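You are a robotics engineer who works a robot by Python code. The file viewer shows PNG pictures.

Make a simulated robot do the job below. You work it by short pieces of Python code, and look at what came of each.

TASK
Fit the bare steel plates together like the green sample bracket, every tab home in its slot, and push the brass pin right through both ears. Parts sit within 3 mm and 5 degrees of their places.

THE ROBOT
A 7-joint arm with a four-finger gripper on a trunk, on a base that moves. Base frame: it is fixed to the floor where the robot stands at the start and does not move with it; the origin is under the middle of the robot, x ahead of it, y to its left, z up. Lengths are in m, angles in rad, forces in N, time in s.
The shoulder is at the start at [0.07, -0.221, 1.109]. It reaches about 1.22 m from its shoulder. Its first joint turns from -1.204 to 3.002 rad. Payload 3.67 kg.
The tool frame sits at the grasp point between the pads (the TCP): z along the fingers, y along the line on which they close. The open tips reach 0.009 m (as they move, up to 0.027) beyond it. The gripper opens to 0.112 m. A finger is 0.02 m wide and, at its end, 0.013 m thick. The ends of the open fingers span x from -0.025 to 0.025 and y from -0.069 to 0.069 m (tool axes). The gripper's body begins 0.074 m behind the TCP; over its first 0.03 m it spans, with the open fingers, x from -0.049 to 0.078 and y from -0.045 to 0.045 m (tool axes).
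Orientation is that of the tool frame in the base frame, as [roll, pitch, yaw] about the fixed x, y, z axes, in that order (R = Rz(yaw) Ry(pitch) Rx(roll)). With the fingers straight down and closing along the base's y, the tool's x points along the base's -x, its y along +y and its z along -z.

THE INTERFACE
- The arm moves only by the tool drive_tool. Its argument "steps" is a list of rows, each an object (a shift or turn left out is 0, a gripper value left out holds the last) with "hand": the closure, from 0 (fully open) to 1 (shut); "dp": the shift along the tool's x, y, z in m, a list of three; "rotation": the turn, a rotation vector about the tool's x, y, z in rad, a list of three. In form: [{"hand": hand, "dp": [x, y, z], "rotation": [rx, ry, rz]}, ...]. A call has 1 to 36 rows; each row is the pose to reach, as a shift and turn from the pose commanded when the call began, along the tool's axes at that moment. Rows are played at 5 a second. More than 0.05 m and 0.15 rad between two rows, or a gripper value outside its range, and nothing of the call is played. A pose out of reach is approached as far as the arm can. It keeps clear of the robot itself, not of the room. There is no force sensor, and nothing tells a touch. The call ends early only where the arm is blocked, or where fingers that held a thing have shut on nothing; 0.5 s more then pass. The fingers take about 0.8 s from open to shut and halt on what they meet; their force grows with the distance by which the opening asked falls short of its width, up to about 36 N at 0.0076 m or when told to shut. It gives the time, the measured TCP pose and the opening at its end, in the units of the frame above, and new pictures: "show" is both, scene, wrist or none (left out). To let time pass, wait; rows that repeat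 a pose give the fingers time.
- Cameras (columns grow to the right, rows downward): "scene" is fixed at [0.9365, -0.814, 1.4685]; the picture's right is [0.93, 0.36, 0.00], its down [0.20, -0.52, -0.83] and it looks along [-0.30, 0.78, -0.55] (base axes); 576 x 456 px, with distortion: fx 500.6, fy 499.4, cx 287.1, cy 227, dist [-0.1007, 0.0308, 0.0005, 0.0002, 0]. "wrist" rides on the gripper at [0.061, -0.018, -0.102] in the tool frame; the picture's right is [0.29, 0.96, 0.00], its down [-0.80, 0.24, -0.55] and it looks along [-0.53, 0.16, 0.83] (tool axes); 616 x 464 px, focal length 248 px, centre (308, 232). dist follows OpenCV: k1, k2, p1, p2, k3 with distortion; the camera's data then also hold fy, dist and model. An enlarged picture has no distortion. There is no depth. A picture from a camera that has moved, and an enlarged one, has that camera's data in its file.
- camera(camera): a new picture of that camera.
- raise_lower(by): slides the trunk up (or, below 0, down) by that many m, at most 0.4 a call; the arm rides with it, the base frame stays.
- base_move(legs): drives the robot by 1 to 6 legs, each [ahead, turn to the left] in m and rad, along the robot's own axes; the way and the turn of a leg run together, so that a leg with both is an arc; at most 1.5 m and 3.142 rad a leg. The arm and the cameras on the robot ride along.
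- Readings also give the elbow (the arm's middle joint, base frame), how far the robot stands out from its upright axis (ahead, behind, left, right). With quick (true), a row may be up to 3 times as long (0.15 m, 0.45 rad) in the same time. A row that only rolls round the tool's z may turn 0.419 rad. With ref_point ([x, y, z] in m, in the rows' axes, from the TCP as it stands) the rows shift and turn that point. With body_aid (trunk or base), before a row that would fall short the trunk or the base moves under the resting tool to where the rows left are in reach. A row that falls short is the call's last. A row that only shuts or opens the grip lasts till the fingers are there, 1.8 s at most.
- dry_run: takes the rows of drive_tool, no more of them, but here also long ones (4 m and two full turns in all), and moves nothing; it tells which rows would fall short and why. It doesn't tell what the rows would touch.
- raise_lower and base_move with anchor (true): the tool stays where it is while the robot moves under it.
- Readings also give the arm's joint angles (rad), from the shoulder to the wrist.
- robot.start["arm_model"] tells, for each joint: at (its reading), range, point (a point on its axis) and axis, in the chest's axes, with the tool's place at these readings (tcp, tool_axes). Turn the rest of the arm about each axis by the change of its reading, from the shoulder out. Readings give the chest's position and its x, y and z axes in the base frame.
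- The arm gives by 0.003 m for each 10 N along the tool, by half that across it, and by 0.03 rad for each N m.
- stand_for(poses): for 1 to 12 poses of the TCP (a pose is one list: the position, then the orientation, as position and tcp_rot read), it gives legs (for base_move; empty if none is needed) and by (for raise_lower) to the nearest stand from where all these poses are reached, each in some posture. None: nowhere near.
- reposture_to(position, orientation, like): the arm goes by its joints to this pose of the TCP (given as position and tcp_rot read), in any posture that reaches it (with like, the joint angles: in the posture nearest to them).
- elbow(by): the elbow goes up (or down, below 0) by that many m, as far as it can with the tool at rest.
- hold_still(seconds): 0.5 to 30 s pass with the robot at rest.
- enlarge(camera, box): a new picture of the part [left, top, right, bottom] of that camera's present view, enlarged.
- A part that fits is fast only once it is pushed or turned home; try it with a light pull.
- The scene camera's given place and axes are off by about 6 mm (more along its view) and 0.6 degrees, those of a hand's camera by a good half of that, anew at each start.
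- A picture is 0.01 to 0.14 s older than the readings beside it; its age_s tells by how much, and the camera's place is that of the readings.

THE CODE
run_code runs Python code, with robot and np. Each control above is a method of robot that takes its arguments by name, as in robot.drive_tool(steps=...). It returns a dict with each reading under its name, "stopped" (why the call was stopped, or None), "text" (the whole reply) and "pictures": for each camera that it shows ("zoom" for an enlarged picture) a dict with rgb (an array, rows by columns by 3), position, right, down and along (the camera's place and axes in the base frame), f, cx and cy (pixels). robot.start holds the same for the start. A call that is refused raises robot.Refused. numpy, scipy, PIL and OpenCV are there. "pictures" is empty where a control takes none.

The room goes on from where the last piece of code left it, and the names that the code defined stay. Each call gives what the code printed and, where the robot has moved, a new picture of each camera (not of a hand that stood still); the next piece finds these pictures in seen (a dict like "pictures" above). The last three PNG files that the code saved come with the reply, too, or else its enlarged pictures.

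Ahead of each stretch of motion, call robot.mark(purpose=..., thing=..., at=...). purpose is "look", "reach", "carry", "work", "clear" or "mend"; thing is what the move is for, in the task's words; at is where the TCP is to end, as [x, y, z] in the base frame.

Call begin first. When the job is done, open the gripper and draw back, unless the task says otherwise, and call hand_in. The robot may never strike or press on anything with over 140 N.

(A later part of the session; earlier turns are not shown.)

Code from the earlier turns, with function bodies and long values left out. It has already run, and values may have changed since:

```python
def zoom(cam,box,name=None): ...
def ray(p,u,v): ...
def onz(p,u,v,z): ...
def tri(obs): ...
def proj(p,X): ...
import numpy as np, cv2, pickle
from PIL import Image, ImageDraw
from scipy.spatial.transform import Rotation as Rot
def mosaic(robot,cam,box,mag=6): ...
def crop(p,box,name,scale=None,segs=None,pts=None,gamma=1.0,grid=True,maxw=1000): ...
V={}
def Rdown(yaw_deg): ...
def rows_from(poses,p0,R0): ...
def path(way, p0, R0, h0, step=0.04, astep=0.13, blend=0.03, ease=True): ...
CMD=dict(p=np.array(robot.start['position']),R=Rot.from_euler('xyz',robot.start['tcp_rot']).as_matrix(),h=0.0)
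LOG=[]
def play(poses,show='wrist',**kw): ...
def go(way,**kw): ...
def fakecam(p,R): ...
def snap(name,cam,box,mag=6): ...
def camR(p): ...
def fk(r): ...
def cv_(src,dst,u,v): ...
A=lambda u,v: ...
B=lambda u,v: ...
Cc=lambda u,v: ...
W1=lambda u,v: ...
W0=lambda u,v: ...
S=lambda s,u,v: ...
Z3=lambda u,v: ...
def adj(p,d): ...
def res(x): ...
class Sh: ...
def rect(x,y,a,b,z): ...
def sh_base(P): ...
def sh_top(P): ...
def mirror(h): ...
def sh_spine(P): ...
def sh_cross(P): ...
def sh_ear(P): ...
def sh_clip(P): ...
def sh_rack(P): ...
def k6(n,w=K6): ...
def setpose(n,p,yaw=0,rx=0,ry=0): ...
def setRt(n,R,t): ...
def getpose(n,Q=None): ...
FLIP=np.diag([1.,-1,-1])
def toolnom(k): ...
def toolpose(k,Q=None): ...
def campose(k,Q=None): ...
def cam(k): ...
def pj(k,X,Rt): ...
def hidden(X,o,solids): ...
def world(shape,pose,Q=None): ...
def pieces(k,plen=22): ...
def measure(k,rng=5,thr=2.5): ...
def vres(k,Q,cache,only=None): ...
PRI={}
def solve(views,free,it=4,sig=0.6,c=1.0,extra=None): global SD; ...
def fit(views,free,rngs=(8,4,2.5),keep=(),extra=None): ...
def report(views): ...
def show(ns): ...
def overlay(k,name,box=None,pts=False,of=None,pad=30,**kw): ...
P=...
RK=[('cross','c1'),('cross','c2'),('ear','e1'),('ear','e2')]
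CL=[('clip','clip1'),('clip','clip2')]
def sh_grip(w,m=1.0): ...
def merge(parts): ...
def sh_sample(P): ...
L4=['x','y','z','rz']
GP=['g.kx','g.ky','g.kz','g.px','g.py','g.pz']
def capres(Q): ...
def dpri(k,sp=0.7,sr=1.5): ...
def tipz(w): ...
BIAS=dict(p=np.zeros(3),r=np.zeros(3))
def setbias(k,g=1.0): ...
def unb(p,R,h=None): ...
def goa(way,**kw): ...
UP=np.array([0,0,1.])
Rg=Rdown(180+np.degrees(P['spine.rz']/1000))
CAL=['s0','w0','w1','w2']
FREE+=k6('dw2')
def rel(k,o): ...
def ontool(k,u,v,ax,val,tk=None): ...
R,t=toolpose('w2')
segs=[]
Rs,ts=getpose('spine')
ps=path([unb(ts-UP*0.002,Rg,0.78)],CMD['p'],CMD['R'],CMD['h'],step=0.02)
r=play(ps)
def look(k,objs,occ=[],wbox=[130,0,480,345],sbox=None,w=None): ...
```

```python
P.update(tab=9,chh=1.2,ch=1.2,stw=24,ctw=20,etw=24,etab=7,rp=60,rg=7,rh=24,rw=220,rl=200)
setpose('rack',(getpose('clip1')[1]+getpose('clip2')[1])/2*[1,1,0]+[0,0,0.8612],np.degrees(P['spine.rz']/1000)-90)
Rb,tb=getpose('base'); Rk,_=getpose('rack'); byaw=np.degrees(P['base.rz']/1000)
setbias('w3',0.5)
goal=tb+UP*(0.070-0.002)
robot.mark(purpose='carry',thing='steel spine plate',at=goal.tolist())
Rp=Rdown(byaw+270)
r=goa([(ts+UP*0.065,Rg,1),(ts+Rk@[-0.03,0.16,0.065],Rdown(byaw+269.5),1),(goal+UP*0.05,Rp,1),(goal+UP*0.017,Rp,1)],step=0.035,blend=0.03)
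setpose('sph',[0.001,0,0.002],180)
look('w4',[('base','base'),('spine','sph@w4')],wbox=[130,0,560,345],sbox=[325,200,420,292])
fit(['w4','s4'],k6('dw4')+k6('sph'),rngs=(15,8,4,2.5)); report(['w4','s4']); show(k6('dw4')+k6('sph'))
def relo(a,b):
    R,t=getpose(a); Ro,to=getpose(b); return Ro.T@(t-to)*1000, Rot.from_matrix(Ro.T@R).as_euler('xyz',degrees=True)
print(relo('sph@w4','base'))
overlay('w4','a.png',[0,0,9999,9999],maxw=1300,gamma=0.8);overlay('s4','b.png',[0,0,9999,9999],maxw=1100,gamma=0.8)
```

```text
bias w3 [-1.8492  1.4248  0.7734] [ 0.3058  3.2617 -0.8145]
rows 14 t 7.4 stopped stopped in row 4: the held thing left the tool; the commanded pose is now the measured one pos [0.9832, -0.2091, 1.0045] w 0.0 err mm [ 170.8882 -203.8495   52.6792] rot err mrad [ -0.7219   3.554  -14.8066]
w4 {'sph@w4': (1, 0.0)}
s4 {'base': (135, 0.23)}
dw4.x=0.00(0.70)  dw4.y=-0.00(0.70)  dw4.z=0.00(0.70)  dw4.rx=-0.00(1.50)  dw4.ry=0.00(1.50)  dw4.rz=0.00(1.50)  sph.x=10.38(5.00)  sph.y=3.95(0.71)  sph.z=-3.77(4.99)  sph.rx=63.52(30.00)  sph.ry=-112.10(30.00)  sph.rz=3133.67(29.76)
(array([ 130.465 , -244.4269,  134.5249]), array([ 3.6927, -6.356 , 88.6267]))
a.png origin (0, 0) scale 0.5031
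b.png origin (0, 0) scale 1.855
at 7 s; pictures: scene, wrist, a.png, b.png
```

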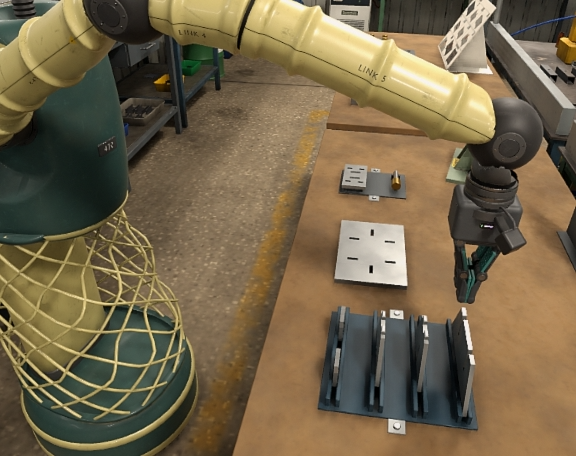

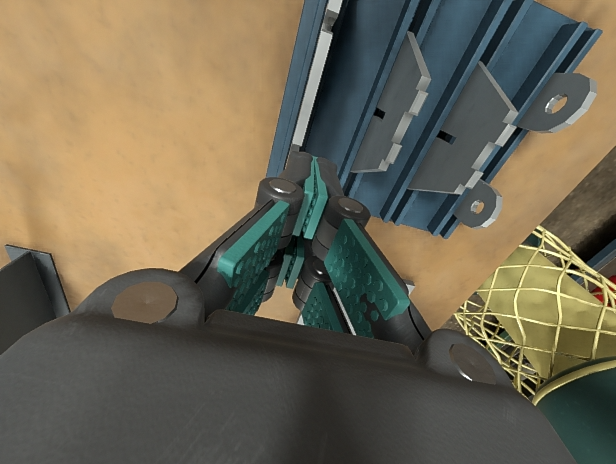

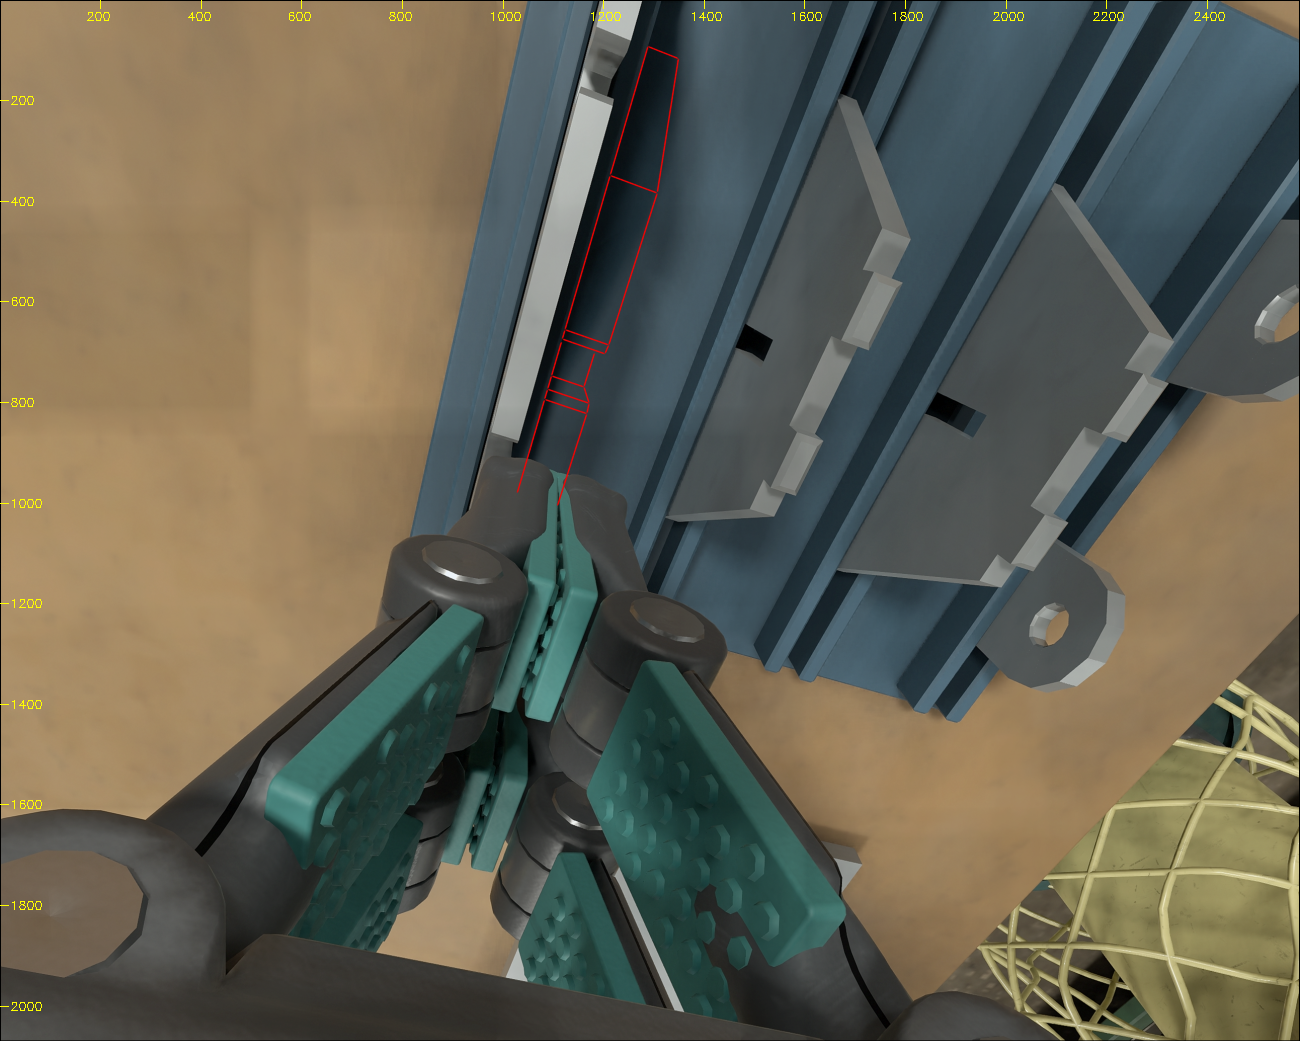

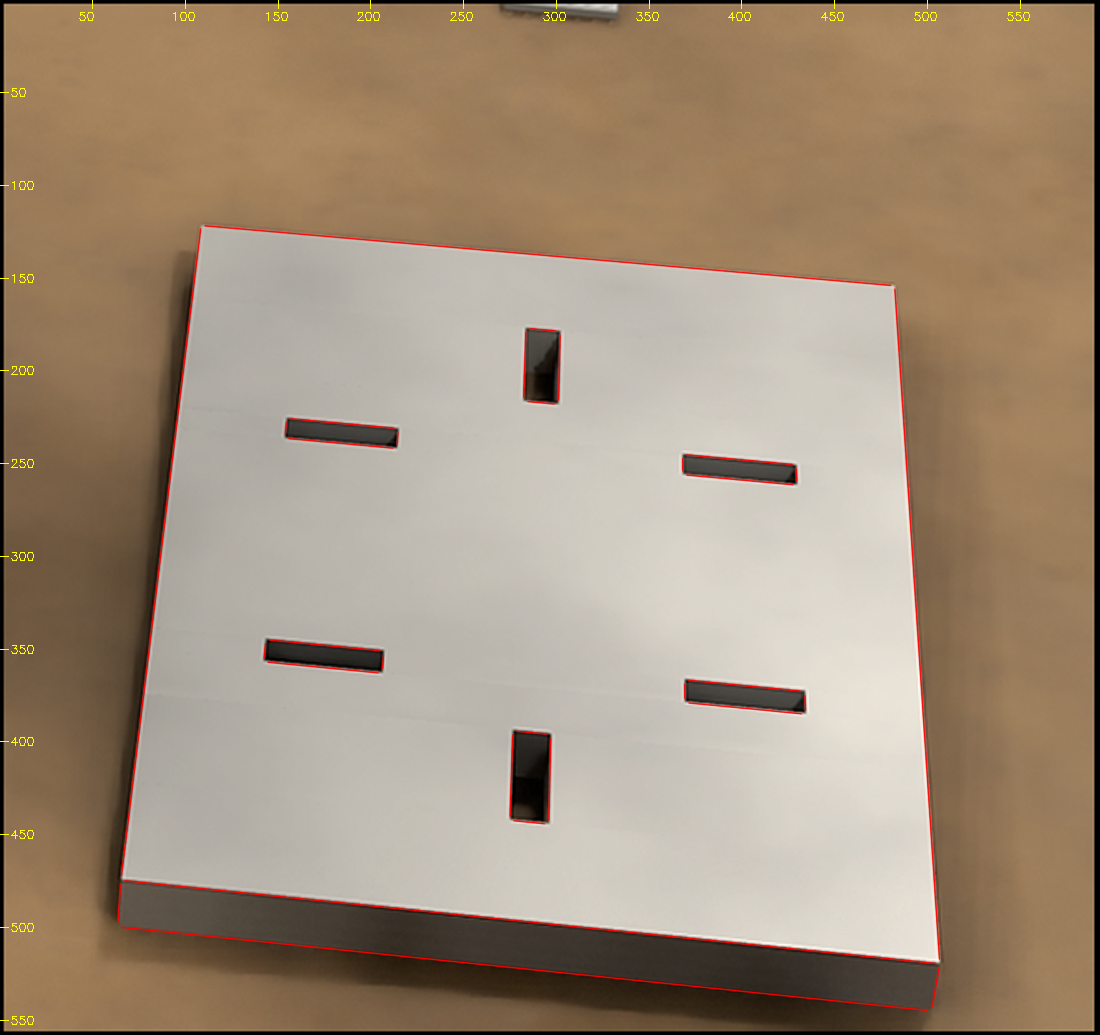

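```python
print(LOG[-2]['r']['text']);print(LOG[-1]['r']['text'])
V['w4'].update(objs=RK+[('spine','sp2')],occ=[('rack','rack')])
for n in k6('dw4'): P[n]=0
setRt('sp2',*getpose('spine'))
snap('s4','scene',[400,295,495,430]);V['s4'].update(objs=RK+[('spine','sp2')],occ=[('rack','rack')])
fit(['w4','s4'],k6('dw4')+k6('sp2'),rngs=(15,8,4,2.5)); report(['w4','s4']); show(k6('dw4')); print(relo('sp2','spine'))
setRt('sp3',*getpose('spine'))
for k in ('w3','s3'): V[k]['objs'][-1]=('spine','sp3')
fit(['w3','s3'],k6('sp3'),rngs=(15,8,4,2.5)); report(['w3','s3']); print(relo('sp3','spine'),rel('w3','sp3'))
overlay('s4','a.png',[0,0,9999,9999],maxw=1100,gamma=0.7)
crop(V['w3'],[0,800,950,1900],'b.png',maxw=1100,gamma=0.7)
crop(V['w2'],[1100,0,1450,450],'c.png',maxw=900,gamma=0.5)
```

```text
t: 6.1
position: [1.0008, -0.2525, 0.9397]
tcp_rot: [3.14, -0.002, -1.379]
gripper_width: 0.0061
joint angles: [2.051, 0.133, 0.215, 0.904, -0.278, -1.173, -1.67]
elbow: [0.5445, -0.2847, 1.3132]
joints allow a turn about the tool's z of: [5.061, -1.571]
trunk travel left (down, up): [-0.557, 0.283]
robot x, y, heading: [-0.0014, -0.0003, 0.002]
stands out: [1.052, 0.28, 0.3, 0.355]
chest position: [0.0001, 0.0002, 1.1084]
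chest axes: [[1.0, 0.0, -0.0002], [0.0, 1.0, 0.0003], [0.0002, -0.0003, 1.0]]
t: 7.4
position: [0.9832, -0.2091, 1.0045]
tcp_rot: [3.14, -0.002, -1.379]
gripper_width: 0.0
joint angles: [2.15, 0.094, 0.229, 0.963, -0.264, -1.215, -1.62]
elbow: [0.5239, -0.2579, 1.3621]
joints allow a turn about the tool's z of: [5.061, -1.571]
trunk travel left (down, up): [-0.556, 0.284]
robot x, y, heading: [-0.0014, -0.0003, 0.002]
stands out: [1.036, 0.28, 0.3, 0.336]
chest position: [0.0001, -0.0007, 1.1078]
chest axes: [[1.0, -0.0003, -0.0006], [0.0003, 1.0, 0.0009], [0.0006, -0.0009, 1.0]]
stopped in row 4: the held thing left the tool; the commanded pose is now the measured one
w4 {'c1': (134, 0.06), 'c2': (148, 0.07), 'e1': (33, 0.36), 'e2': (60, 0.15), 'sp2': (120, 0.03)}
s4 {'c2': (64, 0.07), 'sp2': (82, 0.05)}
dw4.x=-0.16(0.01)  dw4.y=-0.46(0.02)  dw4.z=-1.26(0.03)  dw4.rx=-1.61(0.16)  dw4.ry=1.19(0.16)  dw4.rz=0.77(0.10)
(array([-0.7345, -0.1326,  0.0623]), array([-0.0391, -0.0294,  0.1273]))
w3 {'c1': (165, 0.09), 'c2': (106, 0.08), 'e1': (53, 0.29), 'e2': (36, 0.15), 'clip1': (17, 0.1), 'sp3': (145, 0.12)}
s3 {'c2': (21, 0.09), 'sp3': (46, 0.07)}
(array([-0.0057,  0.9634,  0.0237]), array([-0.6736,  0.0128,  0.011 ])) (array([ 0.9515, -0.3819, -1.7644]), array([  -0.7424,   -0.0935, -179.9553]))
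a.png origin (0, 0) scale 1.2972
b.png origin (0, 800) scale 1.0
c.png origin (1100, 0) scale 2.0
at 7 s; pictures: a.png, b.png, c.png
```

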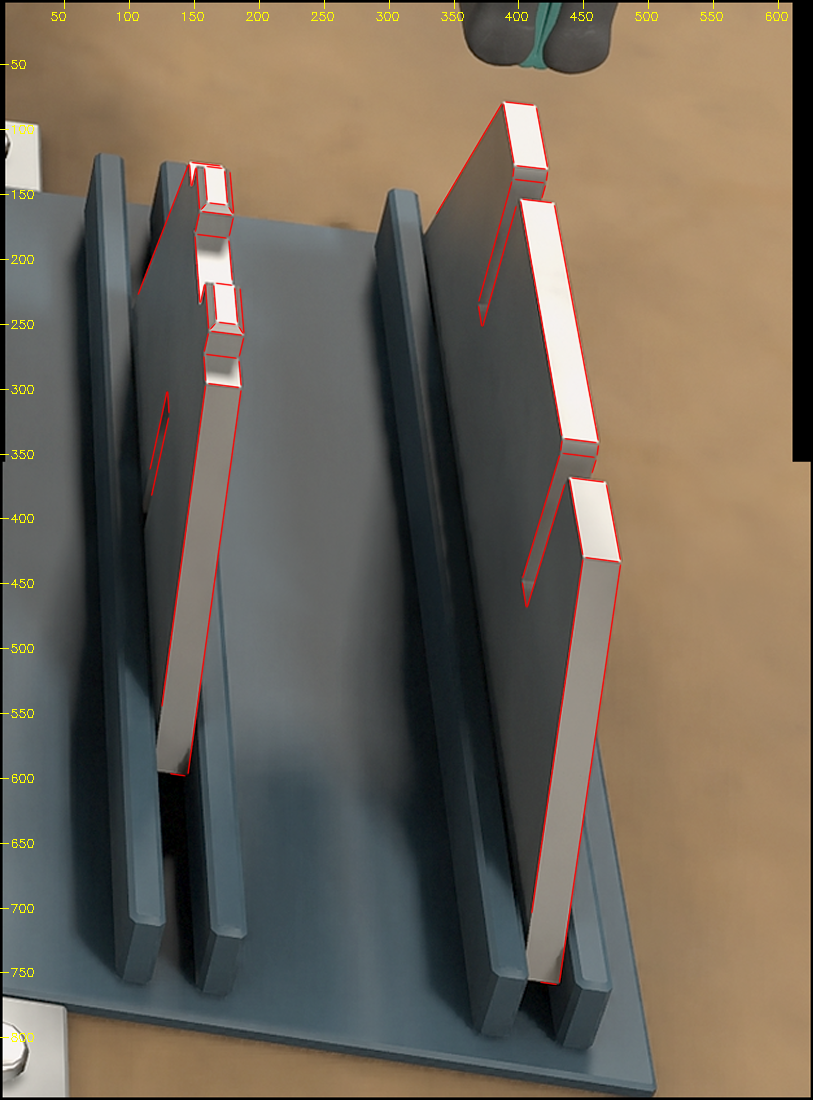

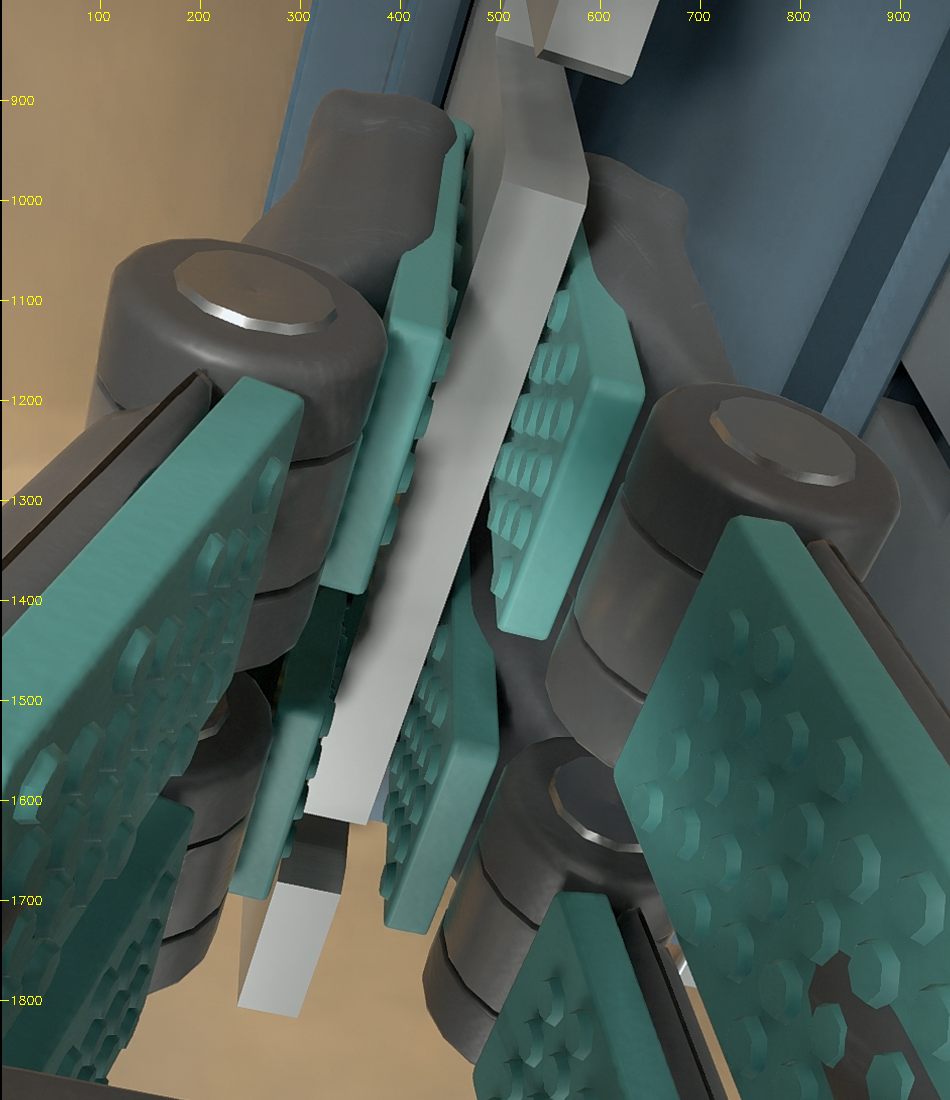

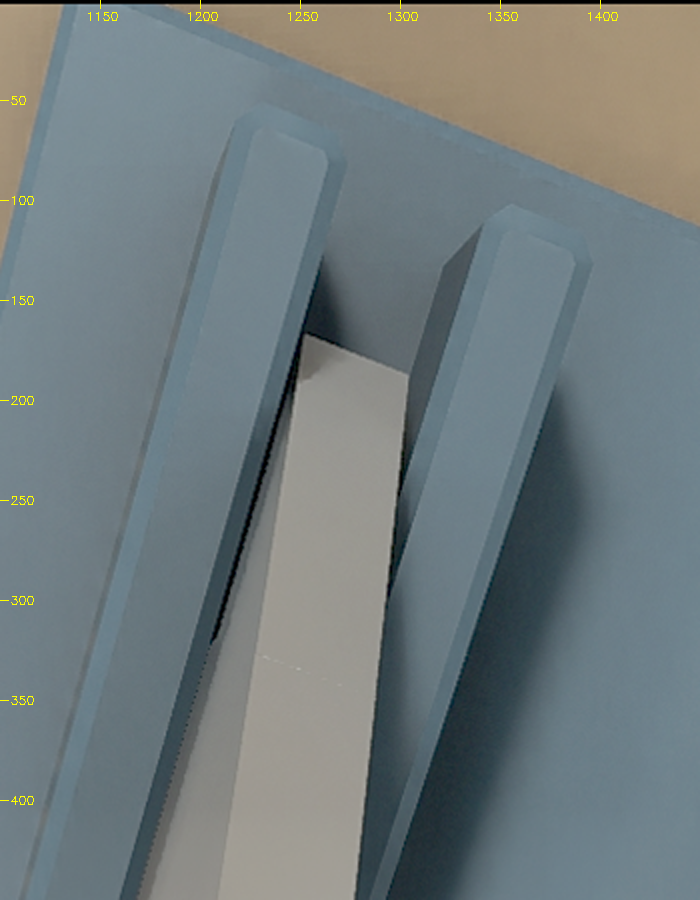

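```python
for k,us in (('w2',[(349/.5703,575/.5703),(907/.5703,735/.5703)]),('w3',[(257,1085),(783,1237)]),('w4',[(918,1111),(1328,1228)])):
    q=[ontool(k,*u,0,P['g.kx']) for u in us]; print(k,V[k]['grip'][1],q,(q[1][1]-q[0][1]-V[k]['grip'][1])/2)
print([ontool('w3',*u,0,25) for u in [(473,930),(447,1135),(592,1190)]])
print([ontool('w4',u/.5031,v/.5031,0,25) for u,v in [(558,480),(555,585),(569,592)]])
print({k:v for k,v in LOG[-2]['r']['pictures']['wrist'].items() if k!='rgb'})
a=LOG[-2]['r']['pictures']['wrist']['rgb'][120:320,200:430]; 
Image.fromarray(cv2.resize(a,None,fx=4,fy=4,interpolation=cv2.INTER_CUBIC)).save('a.png')
crop(V['w3'],[380,860,700,1200],'b.png',maxw=1000,gamma=0.7)
```

```text
w2 33.6 [array([ 26.9925, -30.07  , -20.7429]), array([ 26.9925,  29.6154, -21.2477])] 13.042691822142519
w3 6.1000000000000005 [array([ 26.9925, -16.1335, -21.7429]), array([ 26.9925,  15.7062, -22.2288])] 12.869888986942392
w4 0.0 [array([ 26.9925, -12.5078, -22.9189]), array([ 26.9925,  12.0708, -23.1367])] 12.289311364090462
[array([25.    , -3.0273, 27.3081]), array([ 25.    ,  -4.5341, -16.5791]), array([ 25.    ,   4.6824, -18.6294])]
[array([25.    ,  0.1519, 23.6123]), array([ 25.    ,  -0.9714, -18.3127]), array([ 25.    ,   0.7676, -19.1795])]
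{'position': array([ 1.0288, -0.3092,  1.0416]), 'right': array([-0.8864, -0.4629,  0.0007]), 'down': array([-0.3854,  0.739 ,  0.5526]), 'along': array([-0.2563,  0.4896, -0.8335]), 'f': 248.5, 'cx': 308.0, 'cy': 232.0, 'age_s': 0.032}
b.png origin (380, 860) scale 2.9412
at 7 s; pictures: a.png, b.png
```

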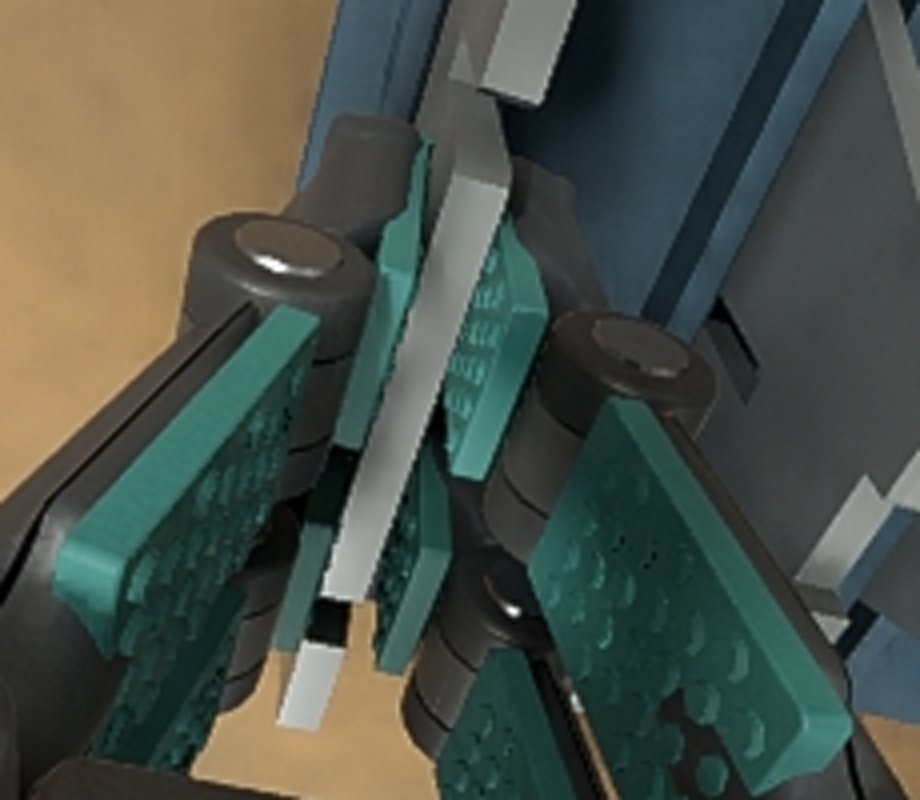

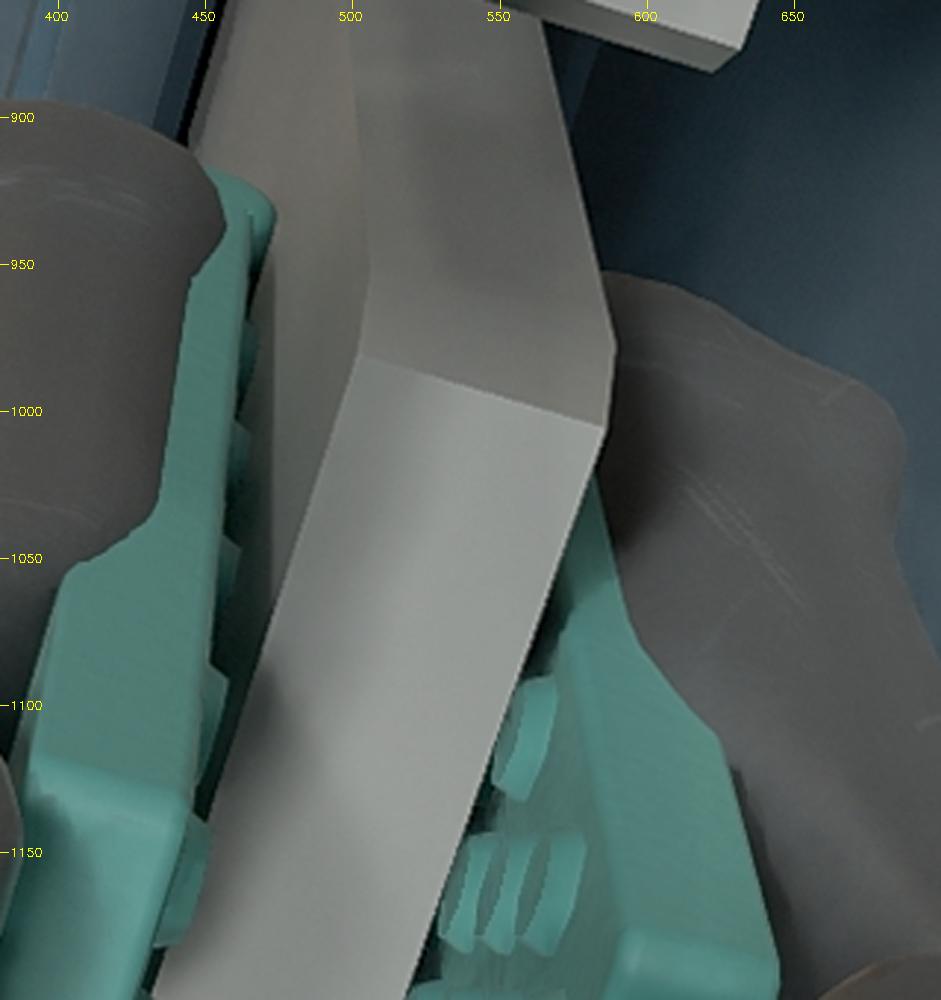

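```python
def play(poses,show='wrist',**kw):
    ps=[];h=CMD['h']
    for q in poses:
        same=q[2] is None or abs(q[2]-h)<1e-6
        ps.append((q[0],q[1],None if same else q[2])); h=h if same else q[2]
    r=robot.drive_tool(steps=rows_from(ps,CMD['p'],CMD['R']),show=show,**kw)
    CMD['p'],CMD['R'],CMD['h']=np.array(poses[-1][0]),poses[-1][1],h
    Rm=Rot.from_euler('xyz',r['tcp_rot']).as_matrix()
    print('rows',len(poses),'t',r['t'],'stopped',r['stopped'],'pos',r['position'],'w',r['gripper_width'],'err mm',(np.array(r['position'])-CMD['p'])*1000,'rot err mrad',Rot.from_matrix(Rm@CMD['R'].T).as_rotvec()*1000)
    LOG.append(dict(r=r,p=CMD['p'].copy(),R=CMD['R'].copy(),h=CMD['h']))
    if r['stopped']: print(r['text']); raise RuntimeError('stopped')
    return r
CMD['R'],CMD['p']=toolpose('w4'); BIAS['p'][:]=0;BIAS['r'][:]=0
Rs,ts=getpose('sp2'); DEP=0.012
robot.mark(purpose='mend',thing='steel spine plate',at=(ts-UP*DEP).tolist())
ps=path([unb(ts+UP*0.045,Rg,0.75),unb(ts-UP*DEP,Rg,0.75)],CMD['p'],CMD['R'],0.75,step=0.02,blend=0.015)
ps+=[(ps[-1][0],ps[-1][1],1.0)]*5
r=play(ps)
setRt('sp5',*getpose('sp2'))
look('w5',RK+[('spine','sp5')],[('rack','rack')],wbox=[230,0,616,345])
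fit(['w5'],k6('dw5')+k6('sp5'),rngs=(20,12,8,4,2.5)); report(['w5']); show(k6('dw5')); print(rel('w5','sp5'),relo('sp5','spine'))
overlay('w5','a.png',[0,0,9999,9999],maxw=1000,gamma=0.7)
crop(V['w5'],[0,800,950,1900],'b.png',maxw=1100,gamma=0.7)
```

```text
rows 12 t 10.6 stopped None pos [1.0005, -0.2544, 0.9298] w 0.006 err mm [ 0.1653 -0.4579  1.3939] rot err mrad [-0.6797 -1.7534  3.859 ]
w5 {'c1': (173, 0.07), 'c2': (101, 0.07), 'e1': (38, 0.43), 'e2': (37, 0.12), 'sp5': (92, 0.71)}
dw5.x=1.04(0.02)  dw5.y=1.40(0.01)  dw5.z=1.23(0.03)  dw5.rx=0.78(0.13)  dw5.ry=0.36(0.12)  dw5.rz=0.34(0.10)
(array([ 18.0808,   2.3668, -31.9618]), array([  2.6256,  13.7034, 178.1414])) (array([-10.0835,  -4.1072,  24.2118]), array([ 2.9827, 13.632 ,  2.6263]))
a.png origin (0, 0) scale 0.4314
b.png origin (0, 800) scale 1.0
at 11 s; pictures: scene, wrist, a.png, b.png
```

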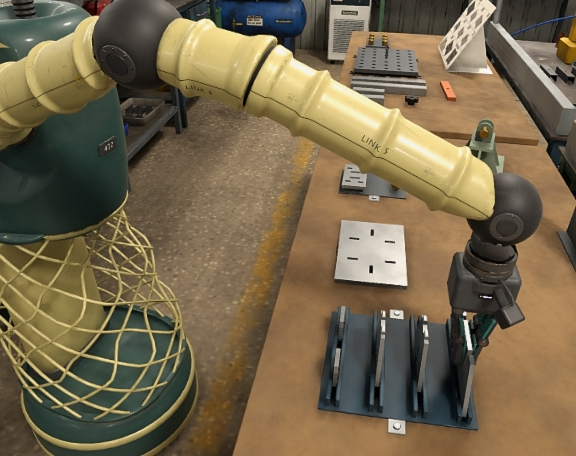

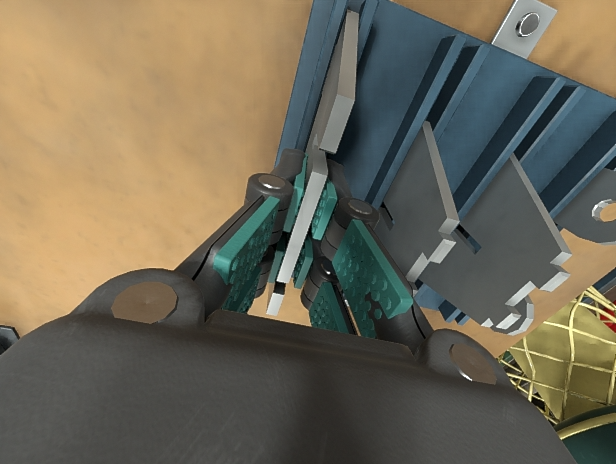

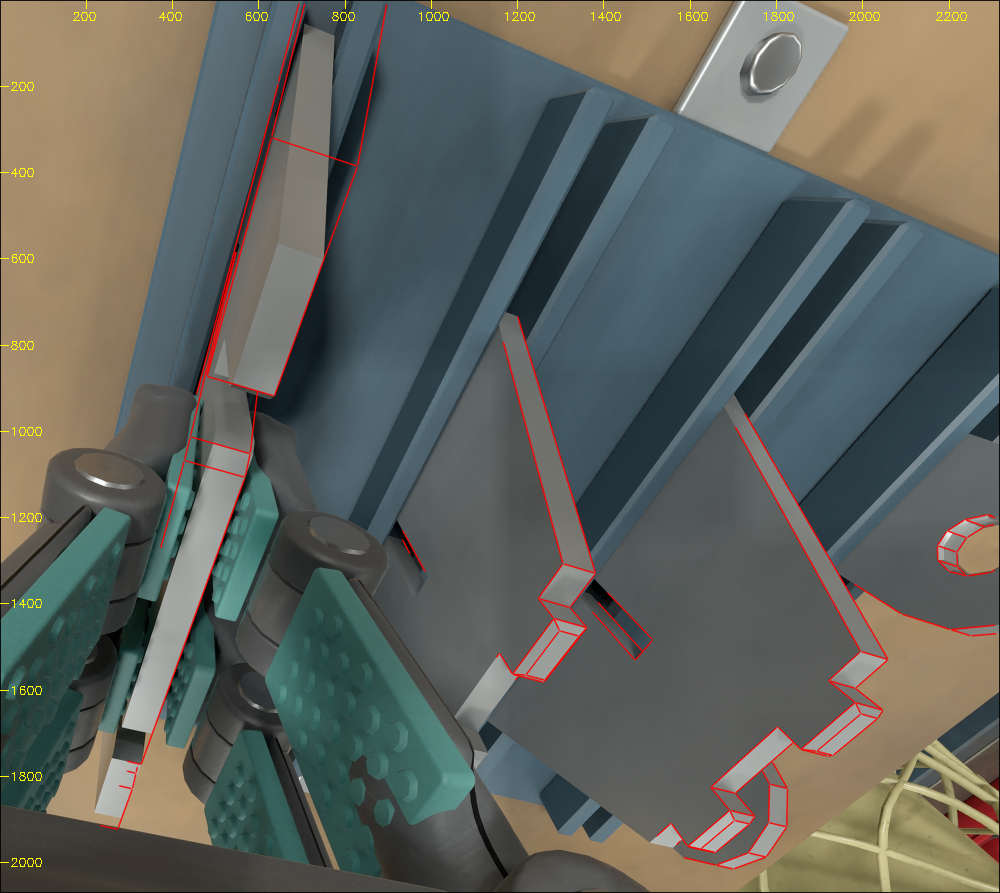

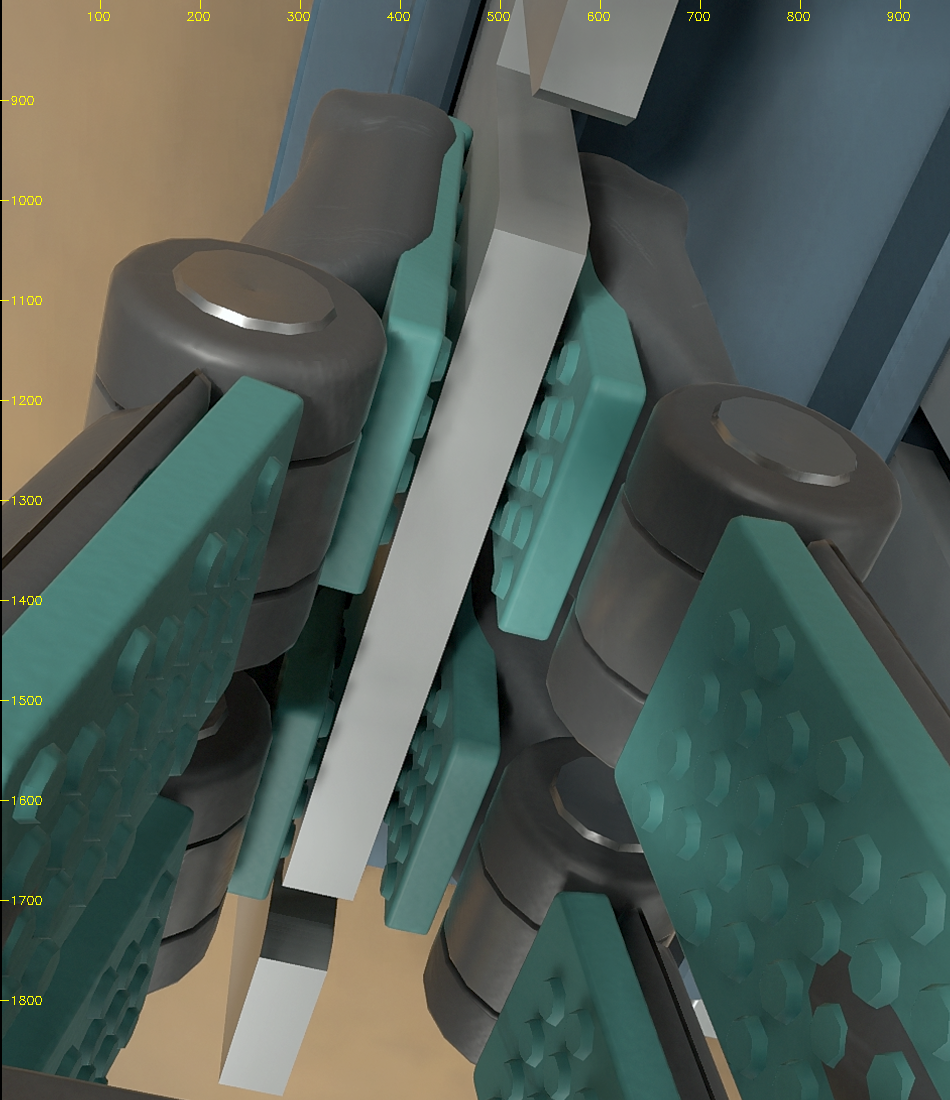

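```python
def sh_grip(w,m=1.0):
    s=Sh(); zt=tipz(w)+1
    for k in (-1,1):
        for j in (-1,1):
            x0,x1=j*15-10-m,j*15+10+m
            a,b=s.loft(rect(j*15,k*(w/2+7.1),20+m,14,zt),rect(j*15,k*(w/2+8),20+m,14,zt-45)); s.f+=[[a],[b]]
            a,b=s.loft(*[[(x,k*(w/2+13)+9*np.cos(an),zt-48.5+9*np.sin(an)) for an in np.arange(8)*np.pi/4] for x in (x0,x1)]); s.f+=[[a],[b]]
            a,b=s.loft(rect(j*15,k*(w/2+12),20+m,16,zt-56),rect(j*15,k*25,20+m,20,-74)); s.f+=[[a],[b]]
    s.box((-31,-43,-150),(31,43,-80))
    for k in (-1,1): s.box((-28,k*28-9,-84),(28,k*28+9,-67))
    return s.done()
def hold_pri(n,sp=1.0,sr=12):
    for k,s_ in zip(k6(n),[sp]*3+[sr]*3): PRI[k]=(P[k],s_)
def locate(views,n,sp=0.7,sr=8,tries=12,rngs=(10,6,4,2.5),seed=0):
    # multi-start fit of one pose; keeps the start with the most inlier edges
    x0=np.array([P[k] for k in k6(n)]); rs=np.random.RandomState(seed); best=None
    sv={k:(V[k]['objs'],V[k].get('occ',[])) for k in views}
    for k in views:
        mine=[o for o in sv[k][0] if o[1].split('@')[0]==n]; V[k]['objs']=mine; V[k]['occ']=sv[k][1]+[o for o in sv[k][0] if o not in mine]
    for i in range(tries):
        x=x0+(rs.randn(6)*np.array([sp]*3+[sr]*3) if i else 0)
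        for k,v in zip(k6(n),x): P[k]=v
        for g in rngs:
            hold_pri(n,0.1 if g>4 else 1,1 if g>4 else 10); fit(views,k6(n),rngs=(g,))
        rr=np.concatenate([v for k in views for v in vres(k,P,{}).values()]+[np.zeros(0)]); sc=np.exp(-0.5*(rr/0.4)**2).sum()
        if best is None or sc>best[0]: best=(sc,len(rr),[P[k] for k in k6(n)])
    for k,v in zip(k6(n),best[2]): P[k]=v
    hold_pri(n,2,20)
    for k in views: V[k]['objs'],V[k]['occ']=sv[k]; measure(k,2.5)
    print('locate',n,round(best[0],1),best[1])
setRt('sp5',*getpose('sp2')); locate(['w5'],'sp5'); report(['w5']); print(rel('w5','sp5'),relo('sp5','spine'))
def inhand(n,src,k):
    R,t=getpose(src); Rt,tt=toolpose(k); setRt(n,FLIP@Rt.T@R,FLIP@Rt.T@(t-tt))
inhand('sph5','sp5','w5'); show(k6('sph5'))
goal=tb+UP*(0.070-DEP)
robot.mark(purpose='carry',thing='steel spine plate',at=goal.tolist())
p0=CMD['p'].copy()
r=play([(p0+UP*z,CMD['R'],None) for z in (0.002,0.006,0.011,0.015)])
inhand('sph6','sp5','w5')
look('w6',RK,[('rack','rack'),('spine','sph6@w6')],wbox=[230,0,616,345],sbox=[425,285,520,420])
fit(['w6'],k6('dw6'),rngs=(20,12,8,4,2.5)); report(['w6']); show(k6('dw6'))
for k in ('w6','s6'): V[k]['objs'].append(V[k]['occ'].pop())
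locate(['w6','s6'],'sph6'); show(k6('sph6')); print(relo('sph6@w6','spine')); setbias('w5');setbias('w6')
overlay('w6','a.png',[0,0,9999,9999],maxw=1000,gamma=0.7);overlay('s6','b.png',[0,0,9999,9999],maxw=900,gamma=0.7)
```

```text
locate sp5 171.4 185
w5 {'c1': (183, 0.07), 'c2': (114, 0.07), 'e1': (38, 0.43), 'e2': (37, 0.12), 'sp5': (185, 0.11)}
(array([  0.7565,   0.0532, -10.9733]), array([  0.201 ,  -0.0252, 179.9933])) (array([-0.9561,  0.3158,  0.0242]), array([0.034 , 0.0057, 0.1229]))
sph5.x=0.76(0.00)  sph5.y=0.09(0.00)  sph5.z=10.97(0.00)  sph5.rx=3.51(0.00)  sph5.ry=-0.44(0.00)  sph5.rz=-3141.48(0.00)
rows 4 t 11.9 stopped None pos [0.9996, -0.2552, 0.9451] w 0.006 err mm [-0.7347 -1.2579  1.6939] rot err mrad [-0.6797 -1.7534  3.859 ]
w6 {'c1': (168, 0.08), 'c2': (114, 0.06), 'e1': (59, 0.25), 'e2': (34, 0.13)}
dw6.x=-1.20(0.02)  dw6.y=0.43(0.01)  dw6.z=-1.05(0.03)  dw6.rx=0.61(0.14)  dw6.ry=1.20(0.13)  dw6.rz=-0.49(0.10)
locate sph6 245.9 266
sph6.x=0.78(0.01)  sph6.y=0.08(0.01)  sph6.z=10.99(0.02)  sph6.rx=2.89(0.15)  sph6.ry=-0.76(0.22)  sph6.rz=-3141.66(0.12)
(array([-1.3567,  0.166 , 14.4822]), array([ 0.0348, -0.0428,  0.1068]))
bias w5 [-0.6107  0.4239  0.9889] [-0.3819 -2.0653  2.1314]
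bias w6 [-0.3802  0.0924  0.4329] [ 0.0176 -1.3435  2.0263]
a.png origin (0, 0) scale 0.4314
b.png origin (0, 0) scale 1.0588
at 12 s; pictures: scene, wrist, a.png, b.png
```

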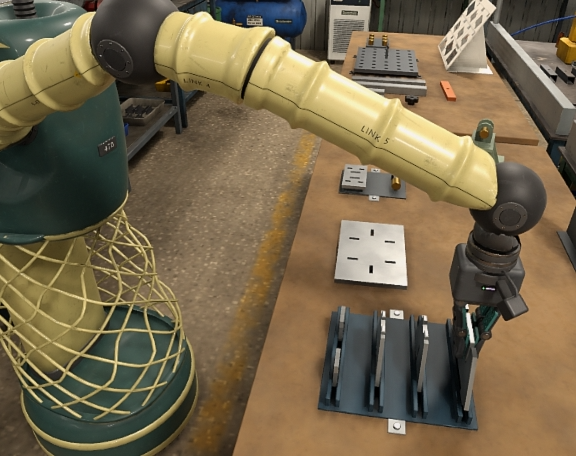

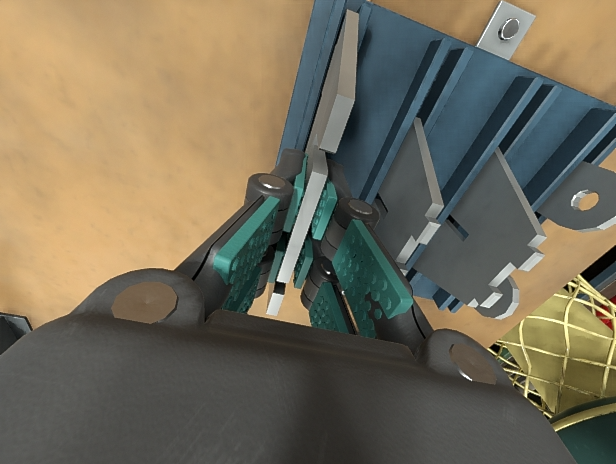

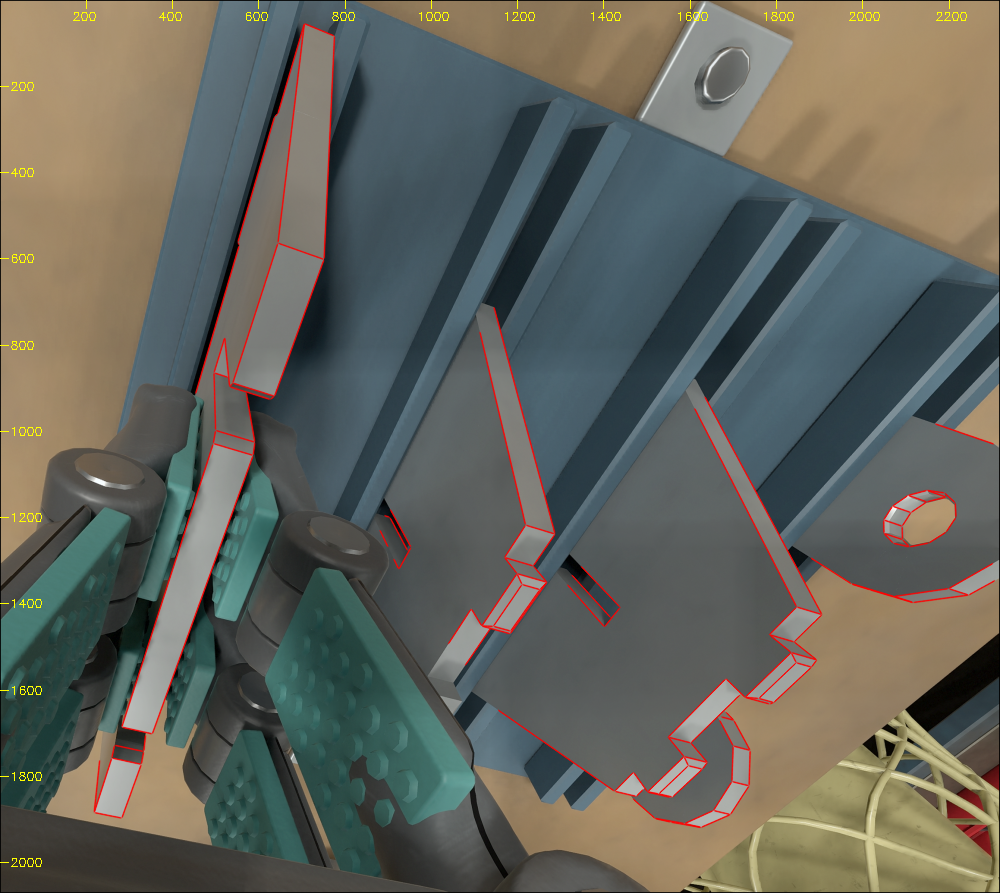

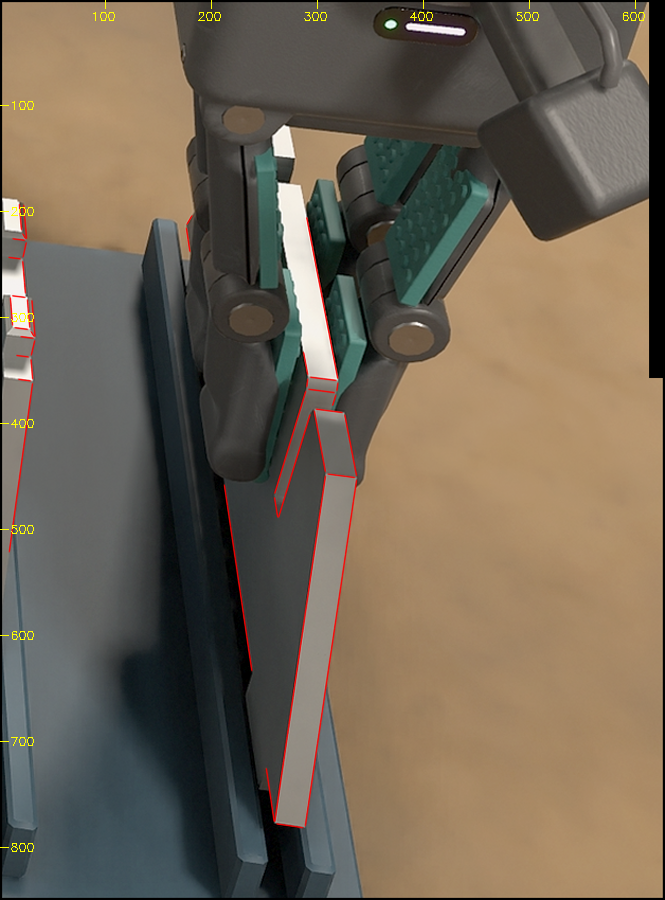

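```python
lib5=r'''
def path2(way,p0,R0,h0,acc=0.008,astep=0.135,blend=0.03):
    # way: (p,R,h,v) with v the greatest step per row on that leg
    Pp=[np.array(p0,float)]+[np.array(w[0],float) for w in way]; Rs=[R0]+[w[1] for w in way]; Hs=[h0]; vs=[w[3] for w in way]
    for w in way: Hs.append(Hs[-1] if w[2] is None else w[2])
    n=len(way); dense=[]; vv=[]
    def at(i,t):
        rv=Rot.from_matrix(Rs[i].T@Rs[i+1]).as_rotvec()
        return [Pp[i]+(Pp[i+1]-Pp[i])*t,Rs[i]@Rot.from_rotvec(rv*t).as_matrix(),Hs[i+1]]
    L=[max(np.linalg.norm(Pp[i+1]-Pp[i]),1e-9) for i in range(n)]
    bl=blend if isinstance(blend,list) else [blend]*n
    B=[0]+[min(bl[i],0.48*L[i],0.48*L[i+1]) for i in range(n-1)]+[0]
    for i in range(n):
        t0,t1=B[i]/L[i],1-B[i+1]/L[i]
        for t in np.linspace(t0,t1,400): dense.append(at(i,t)); vv.append(vs[i])
        if i<n-1:
            a=at(i,t1);b=at(i+1,B[i+1]/L[i+1]); rv=Rot.from_matrix(a[1].T@b[1]).as_rotvec()
            for t in np.linspace(0,1,200)[1:-1]:
                dense.append([(1-t)**2*a[0]+2*t*(1-t)*Pp[i+1]+t*t*b[0],a[1]@Rot.from_rotvec(rv*t).as_matrix(),a[2] if t<0.5 else b[2]]); vv.append(vs[i] if t<0.5 else vs[i+1])
    ds=np.array([max(np.linalg.norm(a[0]-b[0]),np.linalg.norm(Rot.from_matrix(a[1].T@b[1]).as_rotvec())*v/astep,1e-9) for a,b,v in zip(dense[:-1],dense[1:],vv)])
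    v=np.array(vv,float); v[0]=v[-1]=0.0005
    for i in range(1,len(v)): v[i]=min(v[i],np.sqrt(v[i-1]**2+2*acc*ds[i-1]))
    for i in range(len(v)-2,-1,-1): v[i]=min(v[i],np.sqrt(v[i+1]**2+2*acc*ds[i]))
    c=np.r_[0,np.cumsum(ds/(0.5*(v[1:]+v[:-1])))]; N=max(1,int(np.ceil(c[-1])))
    out=[dense[min(len(dense)-1,int(np.searchsorted(c,x)))] for x in np.arange(1,N+1)/N*c[-1]]; out[-1]=dense[-1]
    return out
def plan(way,**kw): return path2([unb(*w[:3])+(w[3],) for w in way],CMD['p'],CMD['R'],CMD['h'],**kw)
def here(): return CMD['p']+BIAS['p'],Rot.from_rotvec(BIAS['r']).as_matrix()@CMD['R']
def toolfor(n,Ro,to):
    R,t=getpose(n); Rt=Ro@R.T@FLIP; return to-Rt@FLIP@t,Rt
def Rz(d): return Rot.from_euler('z',d,degrees=True).as_matrix()
def survey(k,static,shape,prev,new,occ=[],wbox=[130,0,560,345],sbox=[325,200,420,292],**kw):
    setRt(new,*getpose(prev)); s='s'+k[1:]
    look(k,static,list(occ)+[(shape,new+'@'+k)],wbox=wbox,sbox=sbox)
    fit([k],k6('d'+k),rngs=(20,12,8,4,2.5))
    vs=[k,s] if sbox else [k]
    for v in vs: V[v]['objs'].append(V[v]['occ'].pop())
    locate(vs,new,**kw); fit(vs,k6('d'+k)+k6(new),rngs=(2.5,)); report(vs); show(k6('d'+k)); show(k6(new))
'''
open('lib5.py','w').write(lib5); exec(lib5)
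p,R=here()
gp,gR=toolfor('sph6',Rb@Rz(90),tb+UP*0.070)
ps=plan([(p+UP*0.016,R,None,0.006),(p+UP*0.055,R,None,0.02),(p+Rk@[-0.03,0.16,0.055],gR,None,0.03),(gp+UP*0.05,gR,None,0.03),(gp+UP*0.015,gR,None,0.015)],acc=0.006,blend=0.025)
print(len(ps)); r=play(ps)
survey('w7',[('base','base')],'spine','sph6','sph7'); print(relo('sph7@w7','base'))
overlay('w7','a.png',[0,0,9999,9999],maxw=1200,gamma=0.8);overlay('s7','b.png',[0,0,9999,9999],maxw=1000,gamma=0.8)
```

```text
21
rows 21 t 16.7 stopped None pos [0.8113, -0.004, 0.9414] w 0.006 err mm [ 0.3018 -0.4191  0.3585] rot err mrad [-2.4426 -0.5243 -1.4976]
locate sph7 185.1 217
w7 {'base': (189, 0.1), 'sph7@w7': (181, 0.13)}
s7 {'base': (117, 0.28), 'sph7@w7': (35, 0.2)}
dw7.x=0.46(0.04)  dw7.y=0.75(0.04)  dw7.z=0.72(0.03)  dw7.rx=0.88(0.44)  dw7.ry=-0.13(0.43)  dw7.rz=1.20(0.14)
sph7.x=0.77(0.01)  sph7.y=0.07(0.01)  sph7.z=10.97(0.02)  sph7.rx=2.62(0.18)  sph7.ry=-0.87(0.23)  sph7.rz=3141.72(0.13)
(array([-0.0503,  0.4166, 84.4974]), array([-0.0152,  0.0773, 89.6502]))
a.png origin (0, 0) scale 0.4644
b.png origin (0, 0) scale 1.6863
at 17 s; pictures: scene, wrist, a.png, b.png
```

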